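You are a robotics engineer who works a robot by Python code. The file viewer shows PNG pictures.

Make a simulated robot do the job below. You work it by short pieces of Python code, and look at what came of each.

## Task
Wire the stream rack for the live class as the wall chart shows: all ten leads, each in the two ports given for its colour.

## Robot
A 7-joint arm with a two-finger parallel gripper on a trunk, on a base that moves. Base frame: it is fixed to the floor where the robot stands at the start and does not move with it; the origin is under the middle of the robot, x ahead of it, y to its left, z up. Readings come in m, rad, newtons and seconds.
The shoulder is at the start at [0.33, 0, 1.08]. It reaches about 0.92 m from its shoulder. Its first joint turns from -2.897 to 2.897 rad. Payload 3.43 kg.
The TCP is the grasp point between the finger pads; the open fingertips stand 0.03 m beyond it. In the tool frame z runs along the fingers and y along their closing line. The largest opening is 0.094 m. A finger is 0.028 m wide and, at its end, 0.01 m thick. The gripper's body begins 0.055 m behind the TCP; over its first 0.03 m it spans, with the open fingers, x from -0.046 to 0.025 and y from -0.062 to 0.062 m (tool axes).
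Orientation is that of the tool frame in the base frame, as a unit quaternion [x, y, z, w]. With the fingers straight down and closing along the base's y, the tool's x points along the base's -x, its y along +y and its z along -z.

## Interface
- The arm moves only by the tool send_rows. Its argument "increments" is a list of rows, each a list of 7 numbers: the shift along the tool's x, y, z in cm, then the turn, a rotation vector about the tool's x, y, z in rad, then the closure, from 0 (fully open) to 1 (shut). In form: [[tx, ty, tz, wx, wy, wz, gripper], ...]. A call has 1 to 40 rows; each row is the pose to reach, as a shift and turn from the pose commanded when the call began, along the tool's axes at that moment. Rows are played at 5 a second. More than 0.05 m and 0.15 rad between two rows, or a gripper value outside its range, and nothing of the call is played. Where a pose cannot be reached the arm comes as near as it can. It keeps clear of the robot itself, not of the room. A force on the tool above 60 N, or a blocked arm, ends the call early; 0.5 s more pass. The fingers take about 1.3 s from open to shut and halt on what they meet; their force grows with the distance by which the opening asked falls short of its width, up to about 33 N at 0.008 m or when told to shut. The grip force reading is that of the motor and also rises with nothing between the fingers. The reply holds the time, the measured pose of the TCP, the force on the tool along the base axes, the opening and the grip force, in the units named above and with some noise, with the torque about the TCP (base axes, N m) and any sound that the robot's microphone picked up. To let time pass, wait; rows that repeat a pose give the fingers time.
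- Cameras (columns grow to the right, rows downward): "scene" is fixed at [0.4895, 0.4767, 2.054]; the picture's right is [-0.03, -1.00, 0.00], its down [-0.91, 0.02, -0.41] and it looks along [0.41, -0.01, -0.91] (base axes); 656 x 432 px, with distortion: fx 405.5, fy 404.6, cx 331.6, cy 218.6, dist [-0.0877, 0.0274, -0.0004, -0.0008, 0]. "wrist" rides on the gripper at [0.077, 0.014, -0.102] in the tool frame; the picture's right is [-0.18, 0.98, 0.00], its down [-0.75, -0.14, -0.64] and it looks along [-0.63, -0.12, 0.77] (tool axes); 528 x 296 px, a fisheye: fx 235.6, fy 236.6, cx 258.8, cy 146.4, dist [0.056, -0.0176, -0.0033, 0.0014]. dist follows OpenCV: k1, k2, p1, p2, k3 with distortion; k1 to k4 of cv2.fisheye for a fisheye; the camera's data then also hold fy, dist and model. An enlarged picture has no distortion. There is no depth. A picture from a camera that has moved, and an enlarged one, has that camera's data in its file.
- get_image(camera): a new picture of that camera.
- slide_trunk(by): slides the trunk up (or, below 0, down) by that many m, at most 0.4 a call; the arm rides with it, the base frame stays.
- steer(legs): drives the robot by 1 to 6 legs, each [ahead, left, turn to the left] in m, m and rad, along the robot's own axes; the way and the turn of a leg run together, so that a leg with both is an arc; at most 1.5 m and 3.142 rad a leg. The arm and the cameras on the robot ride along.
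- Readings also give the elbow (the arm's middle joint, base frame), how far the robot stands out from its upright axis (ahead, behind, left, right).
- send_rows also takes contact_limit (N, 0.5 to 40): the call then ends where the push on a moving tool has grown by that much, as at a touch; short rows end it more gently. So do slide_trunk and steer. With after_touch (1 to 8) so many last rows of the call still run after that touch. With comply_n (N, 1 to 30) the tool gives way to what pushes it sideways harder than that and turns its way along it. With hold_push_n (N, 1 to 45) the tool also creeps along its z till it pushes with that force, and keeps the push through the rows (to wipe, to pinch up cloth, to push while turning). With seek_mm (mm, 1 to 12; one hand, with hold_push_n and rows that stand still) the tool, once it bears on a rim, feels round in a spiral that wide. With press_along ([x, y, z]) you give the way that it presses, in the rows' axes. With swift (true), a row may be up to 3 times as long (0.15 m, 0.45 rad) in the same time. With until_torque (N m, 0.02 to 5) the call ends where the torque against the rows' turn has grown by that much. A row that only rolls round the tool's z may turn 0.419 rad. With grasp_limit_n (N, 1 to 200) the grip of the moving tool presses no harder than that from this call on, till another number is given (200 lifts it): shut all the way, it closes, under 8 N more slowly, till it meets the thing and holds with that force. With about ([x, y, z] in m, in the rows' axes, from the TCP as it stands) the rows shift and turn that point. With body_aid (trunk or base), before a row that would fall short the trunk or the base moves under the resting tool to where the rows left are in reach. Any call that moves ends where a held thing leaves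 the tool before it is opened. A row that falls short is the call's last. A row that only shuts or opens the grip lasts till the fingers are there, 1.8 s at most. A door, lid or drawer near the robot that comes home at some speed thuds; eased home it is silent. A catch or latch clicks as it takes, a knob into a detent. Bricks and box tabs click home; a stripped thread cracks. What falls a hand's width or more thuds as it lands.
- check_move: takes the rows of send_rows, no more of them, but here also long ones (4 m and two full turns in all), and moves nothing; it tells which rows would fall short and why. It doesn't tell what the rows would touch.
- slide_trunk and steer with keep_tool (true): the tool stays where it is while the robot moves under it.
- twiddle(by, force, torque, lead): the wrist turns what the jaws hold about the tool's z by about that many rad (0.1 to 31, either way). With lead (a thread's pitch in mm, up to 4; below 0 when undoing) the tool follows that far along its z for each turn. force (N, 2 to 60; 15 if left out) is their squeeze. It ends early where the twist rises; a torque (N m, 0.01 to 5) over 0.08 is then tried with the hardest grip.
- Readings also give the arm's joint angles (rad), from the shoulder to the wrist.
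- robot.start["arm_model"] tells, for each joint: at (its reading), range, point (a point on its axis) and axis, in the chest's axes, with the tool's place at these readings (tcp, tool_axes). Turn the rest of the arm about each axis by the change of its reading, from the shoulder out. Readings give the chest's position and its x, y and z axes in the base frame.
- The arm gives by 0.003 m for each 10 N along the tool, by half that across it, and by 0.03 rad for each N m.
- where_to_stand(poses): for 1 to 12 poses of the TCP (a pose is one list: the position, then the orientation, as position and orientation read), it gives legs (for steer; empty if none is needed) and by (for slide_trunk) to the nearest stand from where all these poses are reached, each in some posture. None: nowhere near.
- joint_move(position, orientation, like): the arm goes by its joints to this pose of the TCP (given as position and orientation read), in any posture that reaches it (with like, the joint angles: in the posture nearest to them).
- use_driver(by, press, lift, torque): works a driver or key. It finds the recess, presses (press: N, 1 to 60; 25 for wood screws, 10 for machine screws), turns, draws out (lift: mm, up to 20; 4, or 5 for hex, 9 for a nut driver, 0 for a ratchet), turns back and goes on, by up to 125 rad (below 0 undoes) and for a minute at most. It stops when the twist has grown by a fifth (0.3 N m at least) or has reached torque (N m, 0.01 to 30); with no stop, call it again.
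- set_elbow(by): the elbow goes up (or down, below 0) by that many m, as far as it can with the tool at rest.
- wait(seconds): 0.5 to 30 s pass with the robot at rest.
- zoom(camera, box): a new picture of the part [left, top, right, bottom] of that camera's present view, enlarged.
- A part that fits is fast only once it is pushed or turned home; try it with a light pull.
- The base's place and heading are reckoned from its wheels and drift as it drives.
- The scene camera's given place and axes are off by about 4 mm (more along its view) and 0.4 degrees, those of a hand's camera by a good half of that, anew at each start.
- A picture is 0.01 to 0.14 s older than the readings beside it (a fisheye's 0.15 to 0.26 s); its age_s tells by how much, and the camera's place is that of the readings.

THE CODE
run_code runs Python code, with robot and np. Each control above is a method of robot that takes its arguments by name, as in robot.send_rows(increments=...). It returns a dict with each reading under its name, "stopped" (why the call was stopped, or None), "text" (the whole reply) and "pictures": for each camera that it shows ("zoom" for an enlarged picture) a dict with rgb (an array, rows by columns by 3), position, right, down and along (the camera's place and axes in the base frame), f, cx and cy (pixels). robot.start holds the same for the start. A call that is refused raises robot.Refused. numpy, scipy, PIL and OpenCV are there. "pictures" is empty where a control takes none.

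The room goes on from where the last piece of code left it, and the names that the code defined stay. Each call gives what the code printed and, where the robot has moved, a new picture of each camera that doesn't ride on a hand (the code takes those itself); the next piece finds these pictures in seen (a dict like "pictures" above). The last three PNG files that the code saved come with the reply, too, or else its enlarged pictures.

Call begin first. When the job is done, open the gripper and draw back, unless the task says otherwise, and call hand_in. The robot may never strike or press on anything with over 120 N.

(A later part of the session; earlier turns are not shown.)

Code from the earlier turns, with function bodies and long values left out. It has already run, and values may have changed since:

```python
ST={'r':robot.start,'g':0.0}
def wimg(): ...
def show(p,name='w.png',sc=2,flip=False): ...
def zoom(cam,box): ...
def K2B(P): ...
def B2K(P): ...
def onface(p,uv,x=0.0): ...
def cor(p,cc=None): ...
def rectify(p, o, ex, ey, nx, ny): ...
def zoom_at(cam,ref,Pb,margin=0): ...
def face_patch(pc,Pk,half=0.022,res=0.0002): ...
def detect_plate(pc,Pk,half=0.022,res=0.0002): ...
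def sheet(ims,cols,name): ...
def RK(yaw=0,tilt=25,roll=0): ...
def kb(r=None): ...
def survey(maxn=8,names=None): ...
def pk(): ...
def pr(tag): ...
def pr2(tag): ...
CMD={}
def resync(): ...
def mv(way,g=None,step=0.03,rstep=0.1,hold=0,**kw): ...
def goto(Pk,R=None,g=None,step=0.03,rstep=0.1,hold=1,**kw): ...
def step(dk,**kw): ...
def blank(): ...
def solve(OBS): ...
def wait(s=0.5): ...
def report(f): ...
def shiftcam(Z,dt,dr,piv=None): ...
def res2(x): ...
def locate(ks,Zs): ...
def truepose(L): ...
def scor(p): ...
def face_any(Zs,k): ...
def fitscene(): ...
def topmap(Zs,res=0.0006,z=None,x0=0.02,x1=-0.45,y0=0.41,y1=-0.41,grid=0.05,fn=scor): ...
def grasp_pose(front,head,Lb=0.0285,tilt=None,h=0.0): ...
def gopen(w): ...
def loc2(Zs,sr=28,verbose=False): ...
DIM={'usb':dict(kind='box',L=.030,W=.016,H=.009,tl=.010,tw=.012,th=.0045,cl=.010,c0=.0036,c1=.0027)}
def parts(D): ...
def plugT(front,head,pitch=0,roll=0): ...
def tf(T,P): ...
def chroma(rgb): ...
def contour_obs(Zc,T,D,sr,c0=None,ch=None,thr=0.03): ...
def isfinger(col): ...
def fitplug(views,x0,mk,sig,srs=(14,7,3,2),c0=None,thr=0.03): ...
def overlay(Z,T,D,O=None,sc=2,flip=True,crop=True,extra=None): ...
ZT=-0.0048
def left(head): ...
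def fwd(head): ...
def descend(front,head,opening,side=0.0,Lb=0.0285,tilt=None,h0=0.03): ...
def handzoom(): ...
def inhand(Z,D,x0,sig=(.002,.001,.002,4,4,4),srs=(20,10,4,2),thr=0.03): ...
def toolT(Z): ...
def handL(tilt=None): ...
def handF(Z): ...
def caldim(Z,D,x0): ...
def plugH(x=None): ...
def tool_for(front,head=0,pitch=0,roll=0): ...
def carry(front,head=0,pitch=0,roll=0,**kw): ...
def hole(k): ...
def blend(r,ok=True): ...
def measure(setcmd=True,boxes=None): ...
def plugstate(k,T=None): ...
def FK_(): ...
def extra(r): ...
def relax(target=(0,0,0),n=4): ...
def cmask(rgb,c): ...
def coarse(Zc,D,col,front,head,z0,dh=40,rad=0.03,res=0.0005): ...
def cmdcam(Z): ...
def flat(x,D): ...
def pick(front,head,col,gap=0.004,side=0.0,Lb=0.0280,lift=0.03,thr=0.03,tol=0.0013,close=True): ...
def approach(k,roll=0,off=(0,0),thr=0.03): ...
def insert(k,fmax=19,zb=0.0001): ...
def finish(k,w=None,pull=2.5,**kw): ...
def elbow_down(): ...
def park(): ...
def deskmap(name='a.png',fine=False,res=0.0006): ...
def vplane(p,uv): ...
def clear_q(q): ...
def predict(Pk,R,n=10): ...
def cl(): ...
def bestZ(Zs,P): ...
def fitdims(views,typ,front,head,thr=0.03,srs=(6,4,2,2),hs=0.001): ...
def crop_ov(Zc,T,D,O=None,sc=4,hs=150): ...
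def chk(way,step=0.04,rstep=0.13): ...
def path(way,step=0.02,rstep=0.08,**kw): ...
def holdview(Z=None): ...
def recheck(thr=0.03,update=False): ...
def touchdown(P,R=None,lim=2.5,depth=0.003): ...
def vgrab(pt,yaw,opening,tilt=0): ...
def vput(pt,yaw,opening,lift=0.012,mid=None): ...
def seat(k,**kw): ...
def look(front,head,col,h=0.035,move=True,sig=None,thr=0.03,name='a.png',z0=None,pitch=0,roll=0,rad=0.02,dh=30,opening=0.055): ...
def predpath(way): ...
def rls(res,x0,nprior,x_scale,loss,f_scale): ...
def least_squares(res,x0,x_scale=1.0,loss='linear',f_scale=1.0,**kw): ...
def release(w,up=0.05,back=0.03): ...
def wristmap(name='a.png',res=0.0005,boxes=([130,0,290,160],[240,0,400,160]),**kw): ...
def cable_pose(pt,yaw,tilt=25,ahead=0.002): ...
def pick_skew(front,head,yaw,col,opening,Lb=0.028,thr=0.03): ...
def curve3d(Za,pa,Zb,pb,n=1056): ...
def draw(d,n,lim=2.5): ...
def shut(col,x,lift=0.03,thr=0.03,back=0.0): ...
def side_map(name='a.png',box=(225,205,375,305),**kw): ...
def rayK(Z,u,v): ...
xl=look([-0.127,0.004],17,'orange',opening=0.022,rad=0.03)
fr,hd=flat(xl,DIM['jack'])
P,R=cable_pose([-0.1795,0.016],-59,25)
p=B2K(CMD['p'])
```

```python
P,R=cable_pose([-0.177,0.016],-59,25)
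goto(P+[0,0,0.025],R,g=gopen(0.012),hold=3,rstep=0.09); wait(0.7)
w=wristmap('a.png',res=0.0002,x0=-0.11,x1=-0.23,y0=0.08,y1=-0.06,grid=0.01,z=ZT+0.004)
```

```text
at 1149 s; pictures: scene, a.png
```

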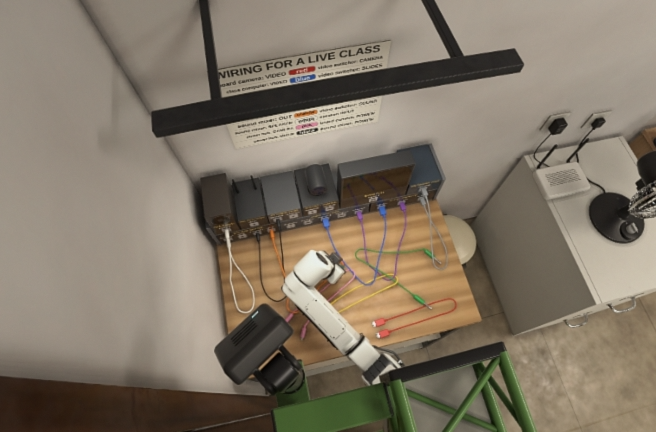

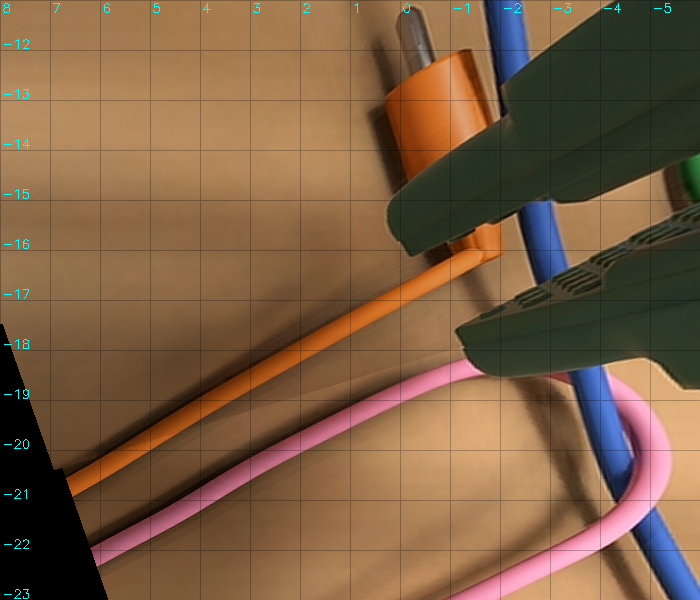

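```python
P,R=cable_pose([-0.1750,0.0165],-61,27)
goto(P+[0,0,0.02],R); touchdown(P,R); kb(); dz=(pk()-P); print(dz.round(4)); wait(0.5); show(zoom('wrist',[190,20,330,150]),'a.png',sc=1,flip=True)
if dz[2]<0.0012:
    step([0,0,0],g=1.0,hold=3); wait(0.7); kb(); show(zoom('wrist',[190,20,330,150]),'b.png',sc=1,flip=True)
```

```text
t 1153.0 K [-0.1758  0.0188  0.0281] yaw -60.8 tilt 27.2 F [-0.1  0.   1. ] w 0.0121 gf 0.4 q [ 0.44  0.16 -1.01  1.6  -0.34 -1.7   1.58] elb [-0.53 -0.02  0.18] stop None []
[ 0.0007 -0.0005 -0.0002]
t 1155.6 K [-0.1757  0.0191  0.0281] yaw -60.8 tilt 27.2 F [-0.1  0.9  1. ] w 0.0027 gf 32.9 q [ 0.44  0.16 -1.01  1.6  -0.34 -1.7   1.58] elb [-0.53 -0.02  0.18] stop None []
at 1156 s; pictures: scene, a.png, b.png
```

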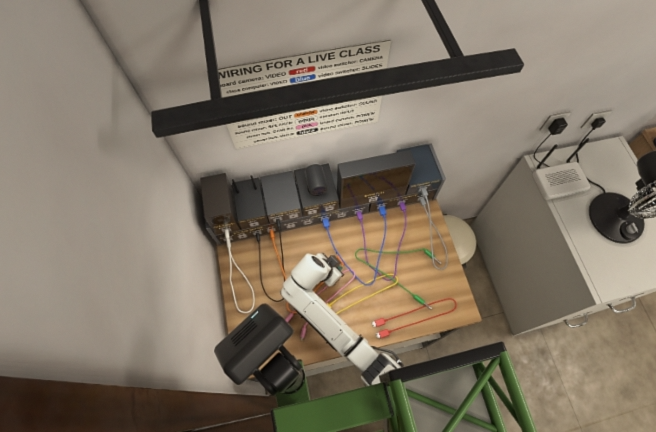

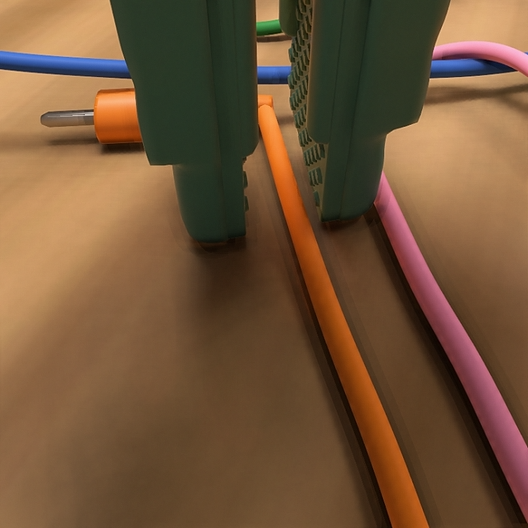

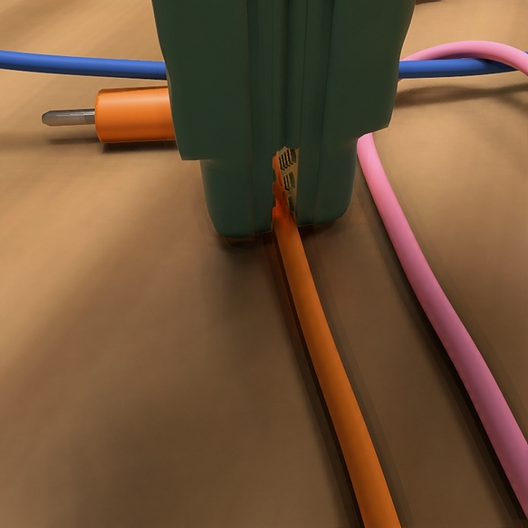

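```python
p=B2K(CMD['p'])
way=[(p+[0.002,0.018,0.008],RK(-58,27)),(p+[0.01,0.03,0.06],RK(-45,27)),(np.array([-0.125,0.085,0.09]),RK(-15,27))]
path(way,step=0.008); wait(0.8); kb(); show(zoom('wrist',[160,10,360,170]),'a.png',sc=1,flip=True)
way=[(np.array([-0.135,0.088,0.06]),RK(-15,27)),(np.array([-0.155,0.092,0.04]),RK(-15,27)),(np.array([-0.165,0.094,0.032]),RK(-15,27))]
path(way,step=0.006); wait(0.8); kb(); show(zoom('wrist',[160,10,360,170]),'b.png',sc=1,flip=True)
```

```text
t 1161.0 K [-0.126   0.0839  0.0888] yaw -15.0 tilt 26.7 F [-0.1  0.4 -0.1] w 0.0027 gf 32.8 q [ 0.47  0.25 -1.1   1.76 -0.14 -1.58  0.88] elb [-0.5  -0.03  0.19] stop None []
t 1165.8 K [-0.1641  0.0943  0.032 ] yaw -15.0 tilt 26.8 F [0.2 0.2 0.1] w 0.0027 gf 32.9 q [ 0.51  0.08 -1.1   1.7  -0.28 -1.42  0.85] elb [-0.56 -0.01  0.17] stop None []
at 1166 s; pictures: scene, a.png, b.png
```

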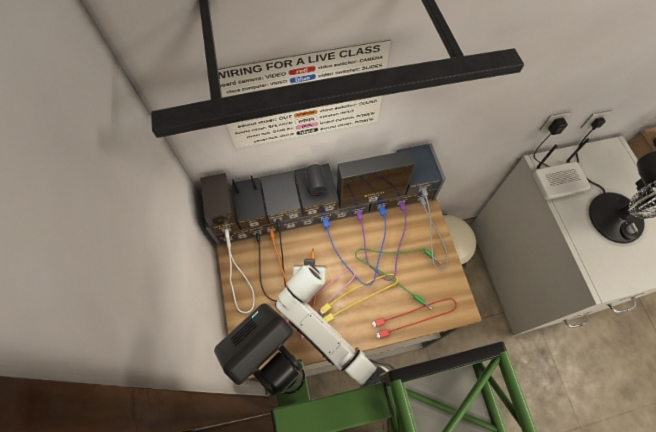

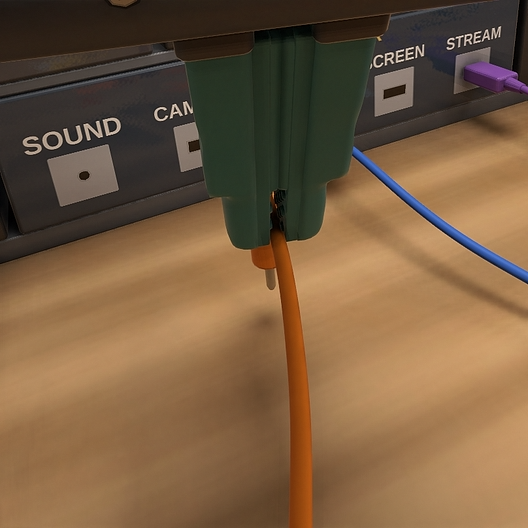

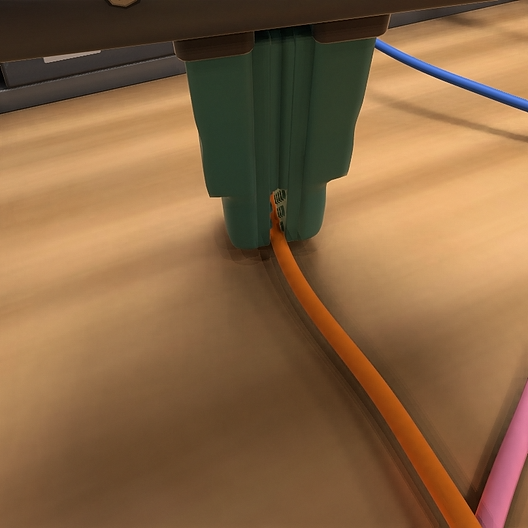

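```python
step([0,0,-0.003],step=0.002,contact_limit=2.0); step([0,0,0],g=gopen(0.014),hold=3); wait(0.8); step([0,0,0.04],step=0.01)
xl=look([-0.095,0.078],-12,'orange',opening=0.03,rad=0.035,dh=50); fr,hd=flat(xl,DIM['jack']); print(fr,hd)
```

```text
look score 0.55 front [-0.0727  0.0847] z-flat -0.0 mm head/pitch/roll [38.5  0.5  0. ] (55, 1.65, 0.35)
[-0.0727  0.0847] 38.508299209034064
at 1172 s; pictures: scene, a.png
```

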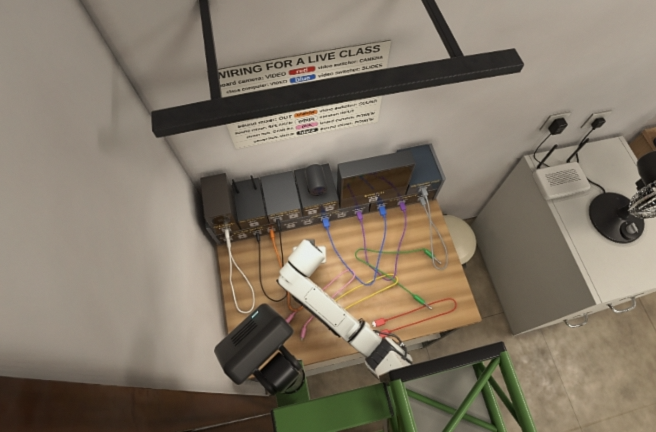

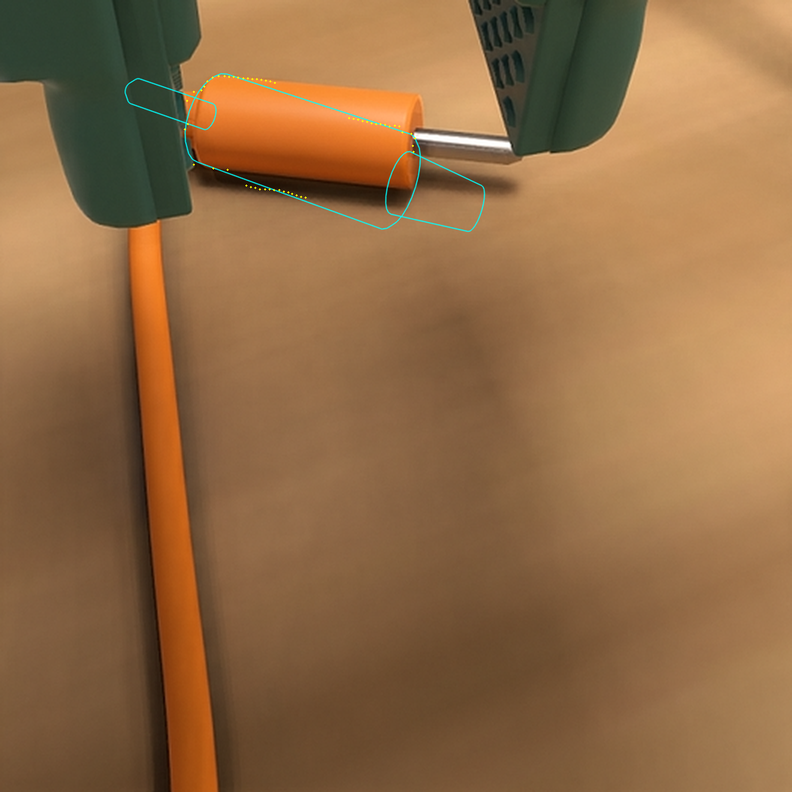

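```python
goto(B2K(CMD['p'])+[0,0,0.05],g=gopen(0.06),hold=3); wait(0.6)
w=wristmap('a.png',res=0.0003,x0=0.0,x1=-0.2,y0=0.2,y1=-0.03,grid=0.02,z=ZT+0.005); show(w,'b.png',flip=True)
```

```text
at 1174 s; pictures: scene, a.png, b.png
```

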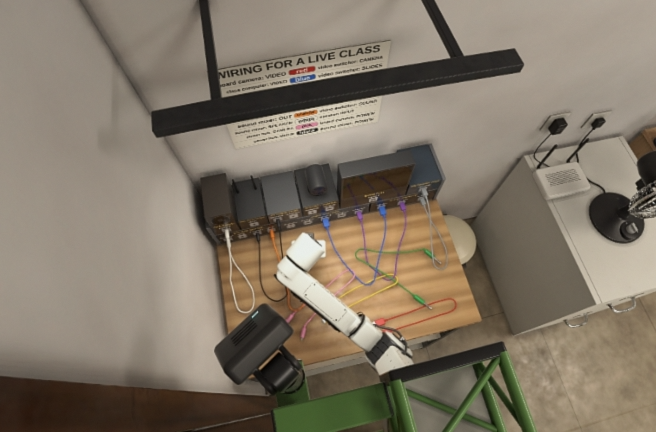

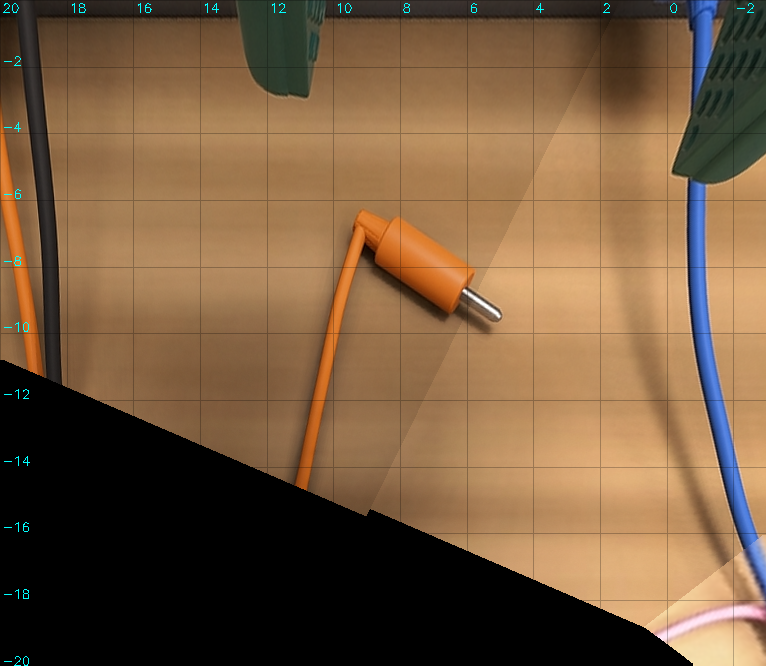

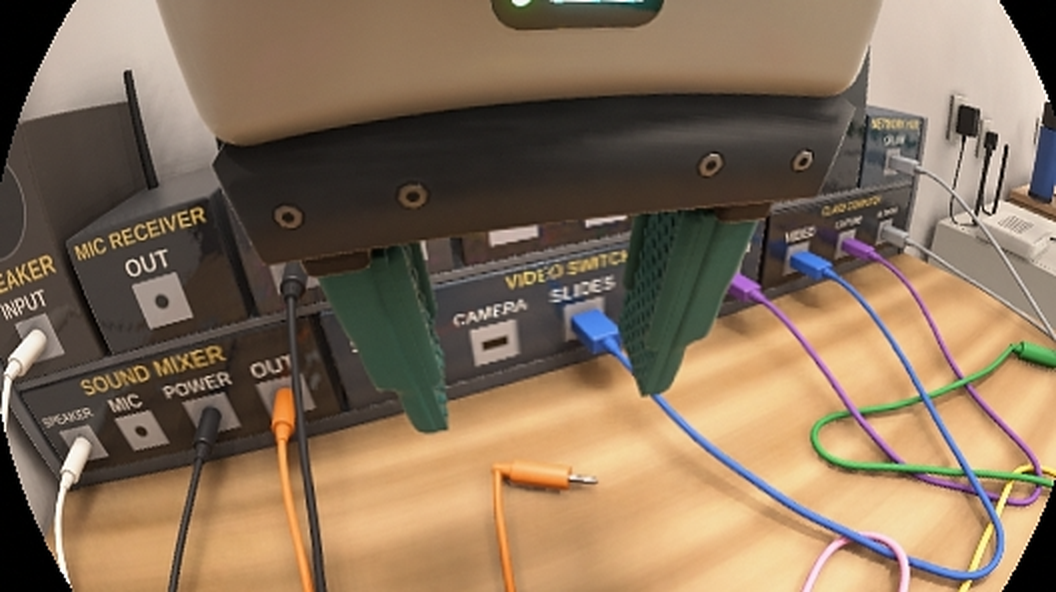

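```python
R=RK(55,10); P,_=cable_pose([-0.0875,0.0625],55,10,ahead=0.003)   # lowest corner near the plug's front face
print(P)
way=[(P+[-0.03,-0.01,0.07],RK(25,15)),(P+[0,0,0.035],R)]
predpath(way+[(P,R),(np.array([-0.13,0.075,0.035]),RK(125,10))])
path(way,step=0.02); step([0,0,0],g=gopen(0.019),hold=3); wait(0.6); kb(); show(wimg(),'a.png',flip=True)
```

```text
[-0.0843  0.0671  0.0272]
   [-0.114  0.057  0.097] [ 0.6   0.39 -1.1   1.78  0.33 -1.68  0.15] 0.0 [0.204 0.248 0.371 0.128]
   [-0.084  0.067  0.062] [ 0.54  0.57 -1.17  1.53  0.58 -1.58 -0.29] 0.0 [0.258 0.28  0.404 0.141]
   [-0.084  0.067  0.027] [ 0.52  0.56 -1.18  1.44  0.57 -1.49 -0.32] 0.0 [0.257 0.284 0.413 0.167]
   [-0.13   0.075  0.035] [ 0.63  0.68 -1.43  1.52  0.85 -1.59 -1.38] 0.0 [0.255 0.276 0.419 0.168]
t 1179.8 K [-0.0833  0.0684  0.0633] yaw 55.0 tilt 10.0 F [ 0.   0.1 -0.1] w 0.0194 gf 0.0 q [ 0.54  0.58 -1.18  1.53  0.59 -1.58 -0.29] elb [-0.41 -0.1   0.24] stop None []
at 1180 s; pictures: scene, a.png
```

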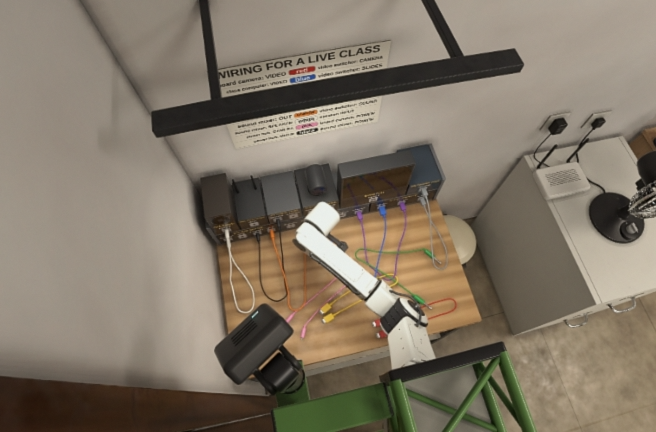

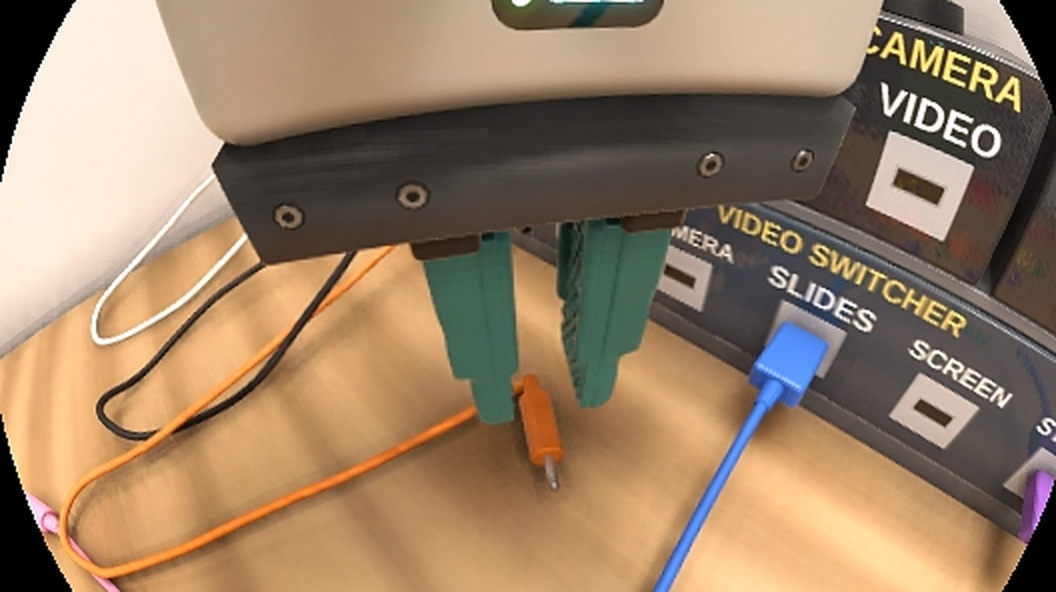

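```python
goto(P+[0,0,0.016],R,step=0.005,contact_limit=3); wait(0.6); show(zoom('wrist',[190,30,330,150]),'a.png',sc=1,flip=True)
touchdown(P,R); kb(); print((pk()-P).round(4)); wait(0.5); show(zoom('wrist',[190,30,330,150]),'b.png',sc=1,flip=True)
```

```text
t 1184.8 K [-0.084   0.0676  0.0276] yaw 55.0 tilt 10.0 F [-0.8  0.   1. ] w 0.019 gf 0.0 q [ 0.52  0.56 -1.18  1.44  0.57 -1.49 -0.32] elb [-0.42 -0.09  0.24] stop None []
[0.0003 0.0005 0.0004]
at 1185 s; pictures: scene, a.png, b.png
```

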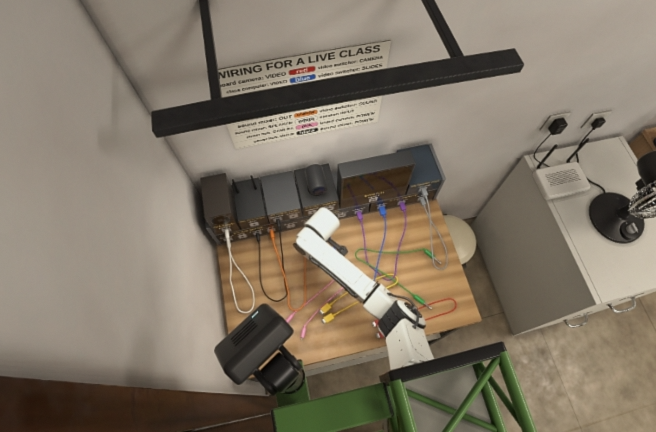

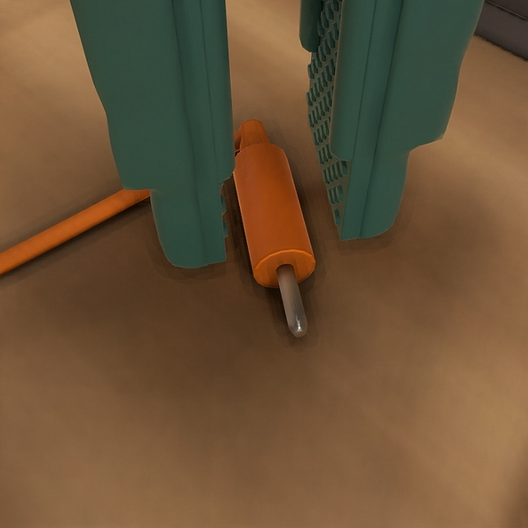

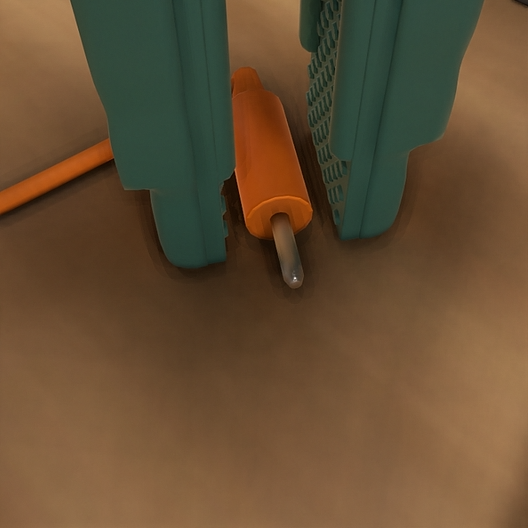

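```python
step([0,0,0],g=1.0,hold=3); wait(0.6); kb(); z=B2K(CMD['p'])[2]
way=[(np.array([-0.086,0.067,z+0.008]),RK(58,10)),(np.array([-0.105,0.066,z+0.008]),RK(95,10)),(np.array([-0.125,0.066,z+0.008]),RK(130,10))]
print(chk(way)); path(way,step=0.008,rstep=0.07); goto([-0.125,0.066,z-0.002],step=0.002,contact_limit=2.5,hold=0); wait(0.5); kb(); show(wimg(),'a.png',flip=True)
step([0,0,0],g=gopen(0.018),hold=3); wait(1.5); show(zoom('wrist',[190,30,330,150]),'b.png',sc=1,flip=True)
```

```text
t 1187.2 K [-0.0843  0.0676  0.0276] yaw 55.0 tilt 9.9 F [ 0.9 -0.3  1.4] w 0.0106 gf 33.0 q [ 0.52  0.56 -1.18  1.44  0.57 -1.49 -0.32] elb [-0.42 -0.09  0.24] stop None []
('every row is in reach', 11)
t 1195.0 K [-0.1248  0.0662  0.026 ] yaw 129.7 tilt 9.9 F [-0.3  0.1  1.8] w 0.0106 gf 33.4 q [ 0.62  0.7  -1.44  1.48  0.86 -1.57 -1.48] elb [-0.4  -0.13  0.26] stop None []
at 1198 s; pictures: scene, a.png, b.png
```

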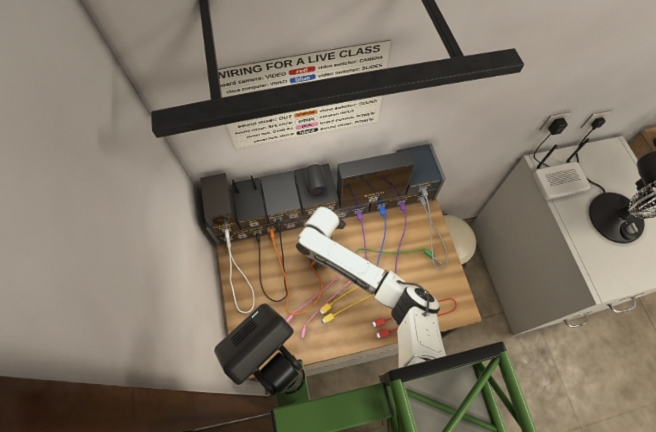

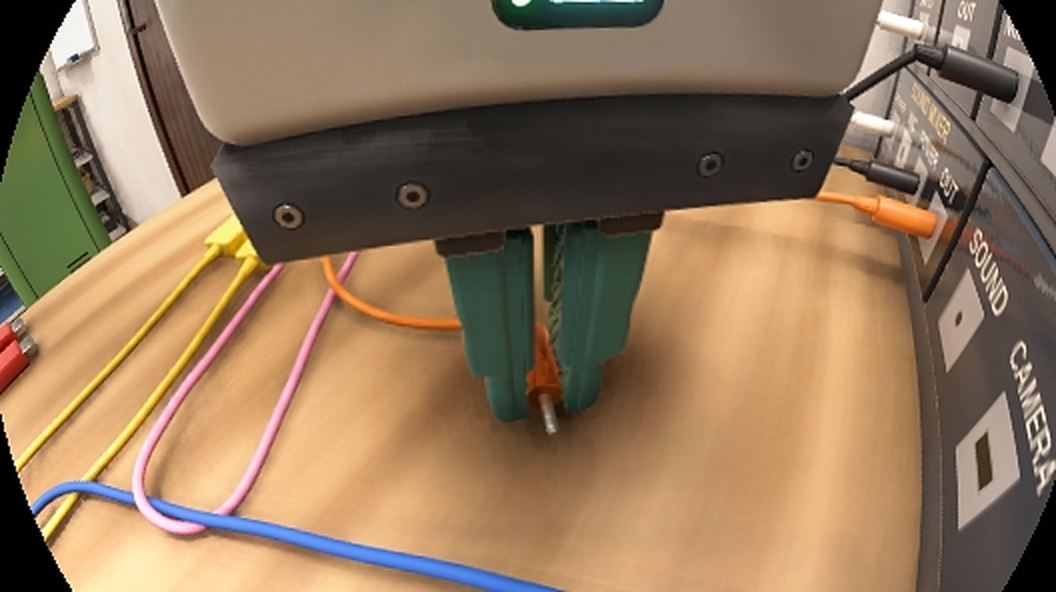

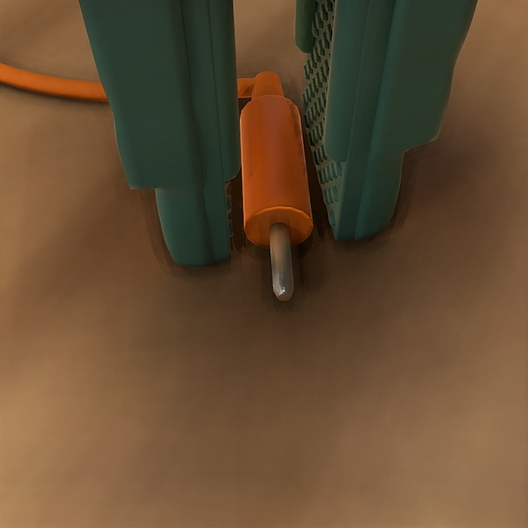

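```python
step([0,0,0],g=1.0,hold=3); wait(0.6); kb()
way=[(np.array([-0.123,0.064,z+0.008]),RK(133,6)),(np.array([-0.098,0.040,z+0.008]),RK(138,2))]
path(way,step=0.006,rstep=0.05); wait(0.6); show(wimg(),'a.png',flip=True); kb()
```

```text
t 1199.6 K [-0.125   0.0662  0.026 ] yaw 130.2 tilt 10.0 F [-0.1  0.4  0.9] w 0.0107 gf 32.7 q [ 0.62  0.7  -1.44  1.48  0.86 -1.57 -1.49] elb [-0.4  -0.13  0.27] stop None []
t 1202.7 K [-0.0982  0.0401  0.0356] yaw 137.9 tilt 1.7 F [ 0.2  0.  -0.3] w 0.0107 gf 32.6 q [ 0.62  0.76 -1.49  1.46  0.79 -1.55 -1.6 ] elb [-0.38 -0.14  0.28] stop None []
at 1203 s; pictures: scene, a.png
```

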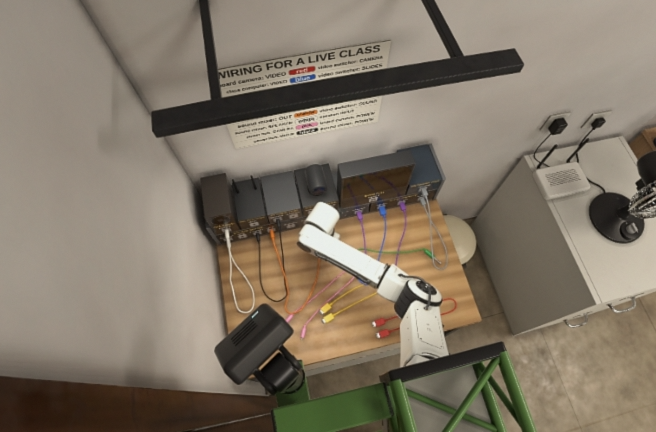

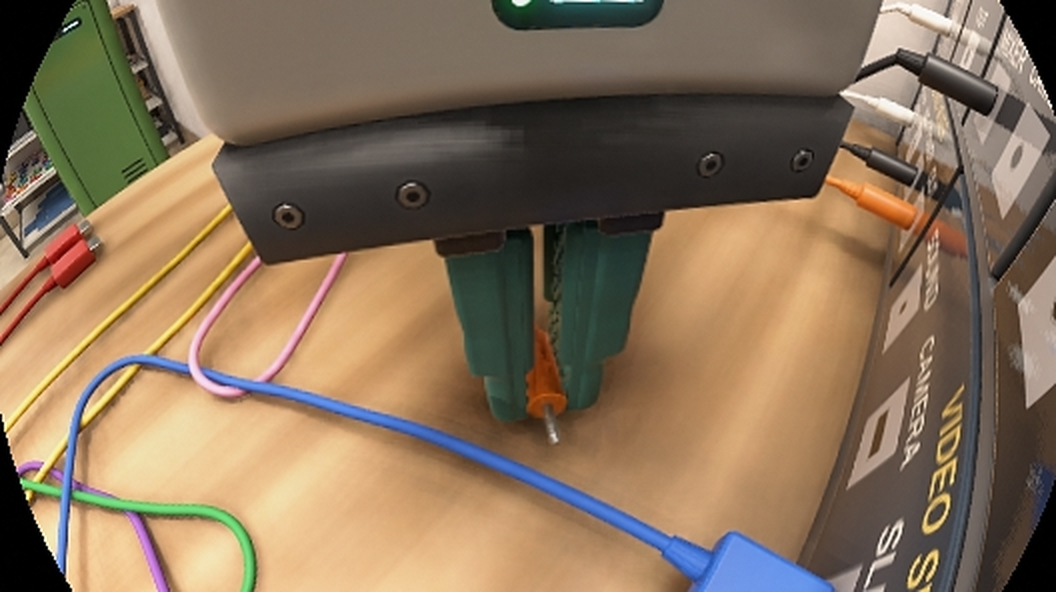

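```python
goto([-0.098,0.040,z-0.003],step=0.002,contact_limit=2.5,hold=0); wait(0.5); kb(); step([0,0,0],g=gopen(0.018),hold=3); wait(1.5); show(zoom('wrist',[190,30,330,150]),'b.png',sc=1,flip=True)
step([0,0,0.03],step=0.008)
way=[(np.array([-0.15,0.05,0.10]),RK(125,5)),(np.array([-0.16,0.05,0.11]),RK(45,15)),(np.array([-0.14,0.05,0.10]),RK(-35,22))]
path(way,step=0.02,rstep=0.12)
xl=look([-0.087,0.031],-42,'orange',opening=0.035,rad=0.03,dh=40); fr,hd=flat(xl,DIM['jack']); print(fr,hd)
```

```text
t 1205.0 K [-0.0986  0.0394  0.0282] yaw 137.8 tilt 1.7 F [0.3 0.3 0.9] w 0.0107 gf 33.0 q [ 0.62  0.76 -1.49  1.44  0.78 -1.53 -1.6 ] elb [-0.39 -0.14  0.28] stop None []
look score 0.89 front [-0.0853  0.0265] z-flat -0.1 mm head/pitch/roll [-43.9  -0.6  -0. ] (134, 0.21, 1.0)
[-0.0853  0.0266] -43.91396299541302
at 1218 s; pictures: scene, b.png, a.png
```

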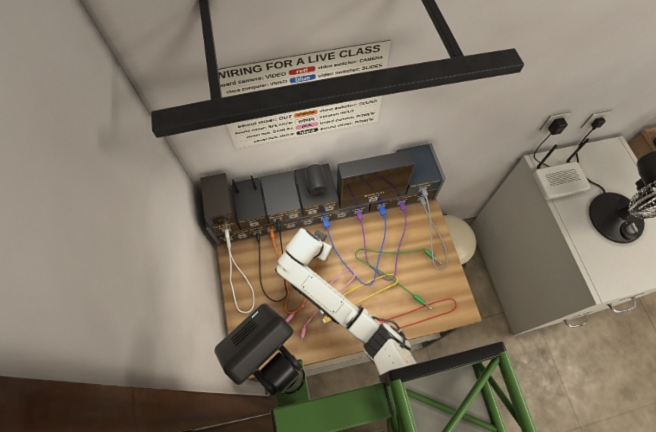

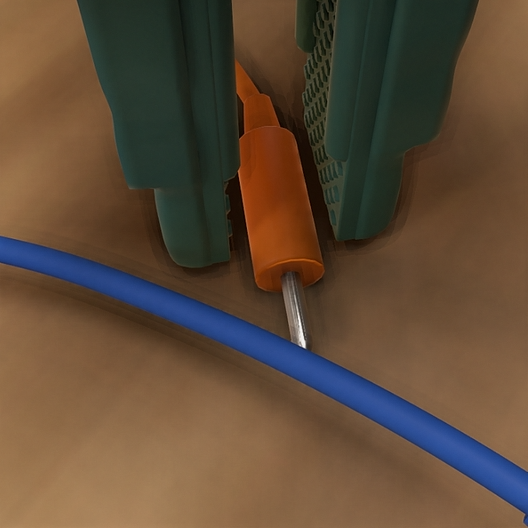

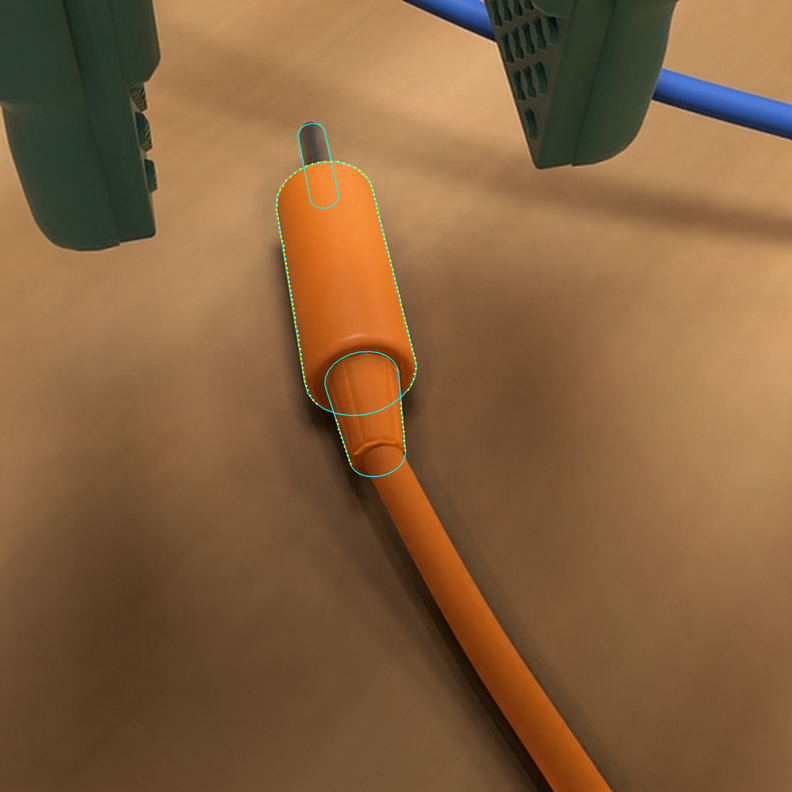

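```python
pick(fr,hd,'orange',gap=0.004,Lb=0.028); import shutil; shutil.copy('a.png','c.png')
if 0.0095<ST['r']['opening']<0.012 if 'opening' in ST['r'] else True:
    way=[tool_for([-0.08,0.06,0.04],-25,0,4),tool_for([-0.065,0.115,0.036],0,0,12)]
    if path(way,step=0.012): kb(); approach('sw_snd',roll=12); show(wimg(),'b.png',flip=True)
```

```text
t 1222.1 K [-0.1031  0.0447  0.0272] yaw -44.0 tilt 22.1 F [-0.7 -0.4  1.2] w 0.0194 gf 0.0 q [ 0.39  0.38 -1.06  1.46 -0.05 -1.59  1.41] elb [-0.46 -0.04  0.21] stop None []
above touch height by [ 0.0011 -0.0001 -0.0011]
astride [27.9 -0.   6. ] [ 0.3 -0.2 -0. ] (136, 0.16, 0.99)
t 1224.0 K [-0.103   0.0447  0.0272] yaw -43.8 tilt 21.7 F [-0.6  0.3  0.8] w 0.0106 gf 32.7 q [ 0.39  0.37 -1.06  1.46 -0.05 -1.58  1.41] elb [-0.47 -0.05  0.21] stop None []
t 1225.8 K [-0.1043  0.0453  0.0575] yaw -43.8 tilt 21.7 F [ 0.2 -0.3 -0.2] w 0.0106 gf 33.5 q [ 0.39  0.38 -1.04  1.54 -0.04 -1.67  1.39] elb [-0.46 -0.05  0.21] stop None []
held [28.6 -0.8  6. ] [-0.2  0.2 -0. ] (94, 0.33, 0.77)
t 1228.9 K [-0.0923  0.1109  0.0637] yaw -0.0 tilt 24.6 F [-0.1 -0.9  0.7] w 0.0106 gf 32.8 q [ 0.54  0.36 -1.13  1.67  0.26 -1.38  0.69] elb [-0.47 -0.06  0.2 ] stop None []
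  tip-hole mm [-14.47  -0.98   0.48] gap 27.47 head/pitch/roll [-0.1 -0.1 12. ] fix (12, ['mx_out', 'mx_pow', 'sw_cam', 'sw_sli']) 0.034 F [-0.2 -0.1  0.2]
  in hand [28.6 -0.9  6. ] [-0.5 -0.1 -0. ] (90, 0.32, 0.89)
  tip-hole mm [-3.17  0.29  0.11] gap 16.17 head/pitch/roll [-0.1 -0.2 12. ] fix (9, ['mx_out', 'sw_cam']) 0.025 F [0.3 0.5 0.3]
  tip-hole mm [-1.8  -0.04 -0.4 ] gap 14.80 head/pitch/roll [ 0.1  0.2 12.2] fix (9, ['mx_out', 'sw_cam']) 0.018 F [ 0.   0.1 -0.3]
  tip-hole mm [-1.59  0.03  0.19] gap 14.59 head/pitch/roll [ 0.1  0.2 12.2] fix (9, ['mx_out', 'sw_cam']) 0.02 F [-0.2  0.2  0.2]
at 1234 s; pictures: scene, c.png, a.png, b.png
```

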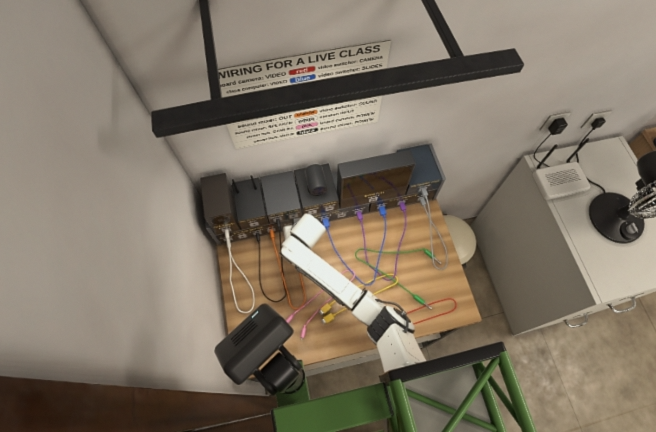

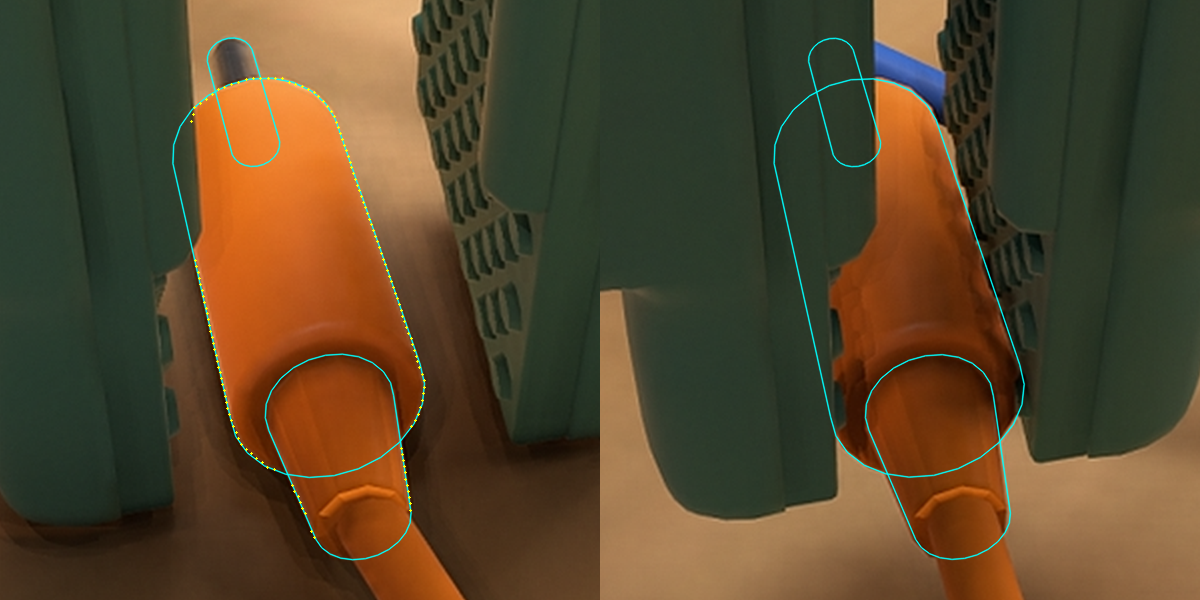

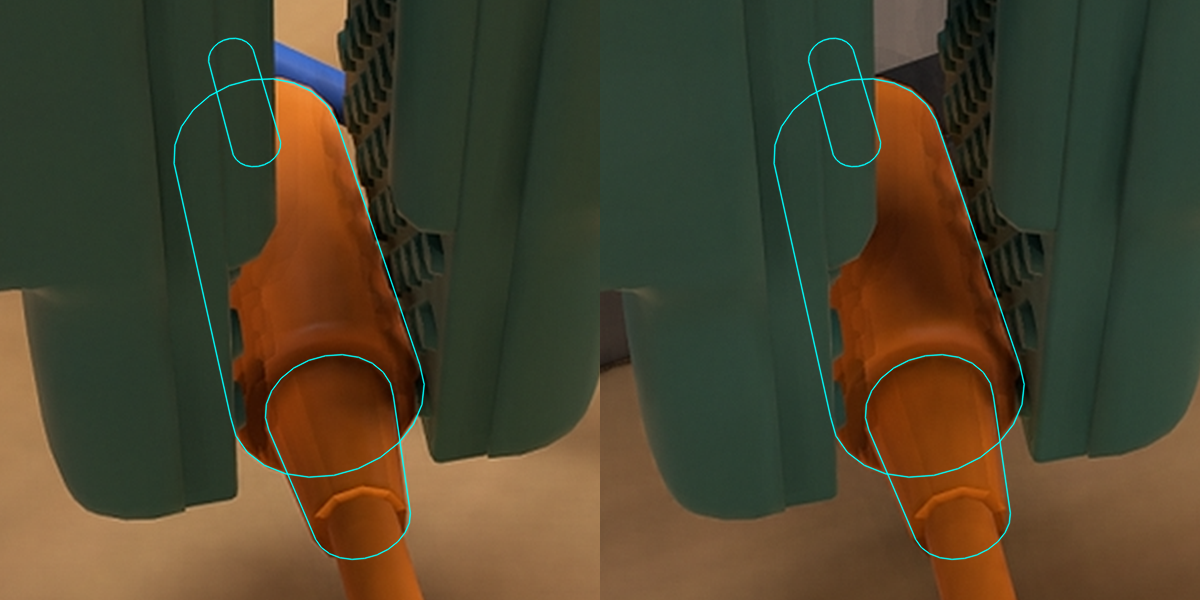

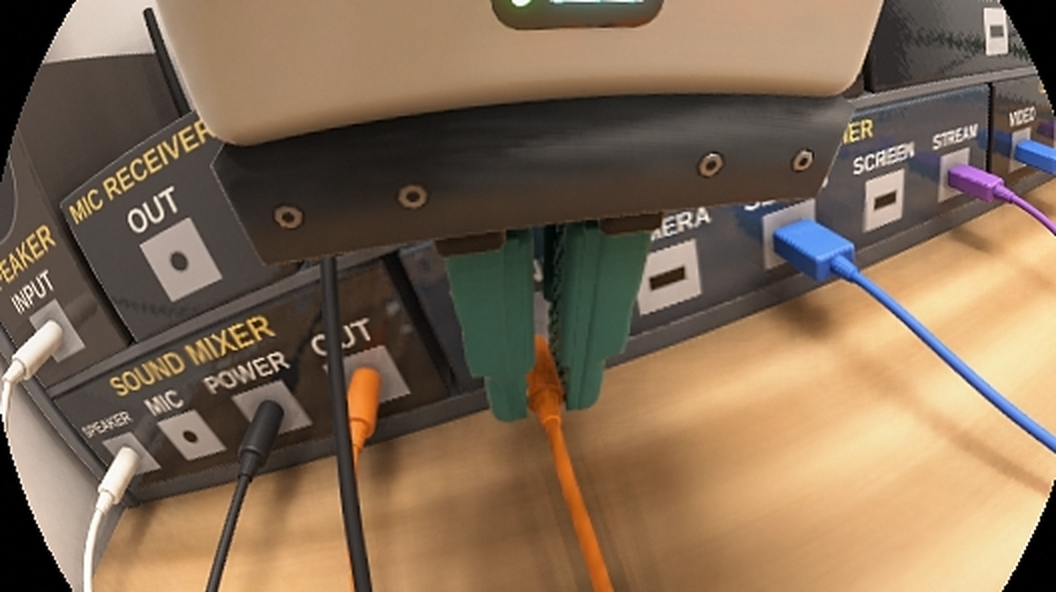

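```python
ok=seat('sw_snd'); print(ok); show(wimg(),'c.png',flip=True)
if ok: goto([-0.14,0.09,0.14],RK(0,22),step=0.02); park(); deskmap()
```

```text
tip-hole mm [7.88 0.15 0.04] gap 5.12 head/pitch/roll [ 0.2 -0.1 12.1] fix (10, ['mx_out', 'sw_cam']) 0.006 F [-7.  -0.7  2. ]
  log [[0.3, -0.1, -0.4], [-0.7, -0.1, 0.8], [-1.4, 0.3, 1.2], [-4.2, -0.8, 1.4], [-3.3, -0.4, 0.4], [-4.5, -0.2, 1.3], [-7.0, -0.8, 1.7], [-8.6, -1.0, 2.1], [-10.3, -1.4, 2.4], [-12.3, -2.2, 3.1], ([-9.3, -1.3, 2.5], ['heard: snap']), [-10.7, -1.8, 3.0], [-15.6, -2.1, 4.4], [-18.4, -2.0, 4.4]]
  tip-hole mm [13.58  0.18 -0.15] gap -0.58 head/pitch/roll [ 0.3 -0.7 12.1] fix (12, ['mx_out', 'sw_cam']) 0.013 F [-18.2  -1.9   4.6]
  in hand [28.8 -0.8  6. ] [-0.   1.2 -0. ] (92, 0.33, 0.87)
(['heard: snap'], np.float64(0.0005836791606559331))
  relaxed [-0.2  0.5 -1. ] []
  relaxed [ 1.8 -2.3 -1.8] []
  tip-hole mm [13.5   0.09  0.01] gap -0.50 head/pitch/roll [-0.2  0.1 11.9] fix (12, ['mx_out', 'sw_cam']) 0.013 F [ 1.1 -2.3 -1.8]
  relaxed [-0.8 -0.3  0.4] []
t 1262.5 K [-0.0256  0.1217  0.0537] yaw 0.0 tilt 25.0 F [ 0.1 -0.1  0.2] w 0.0216 gf 0.1 q [ 0.37  0.55 -1.09  1.39  0.39 -1.23  0.74] elb [-0.41 -0.06  0.24] stop None []
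t 1265.2 K [-0.0552  0.1115  0.102 ] yaw 0.0 tilt 25.0 F [-0.   0.4 -0.1] w 0.0216 gf 0.1 q [ 0.46  0.48 -1.08  1.64  0.35 -1.42  0.73] elb [-0.44 -0.08  0.23] stop None []
True
at 1271 s; pictures: scene, b.png, c.png, a.png
```

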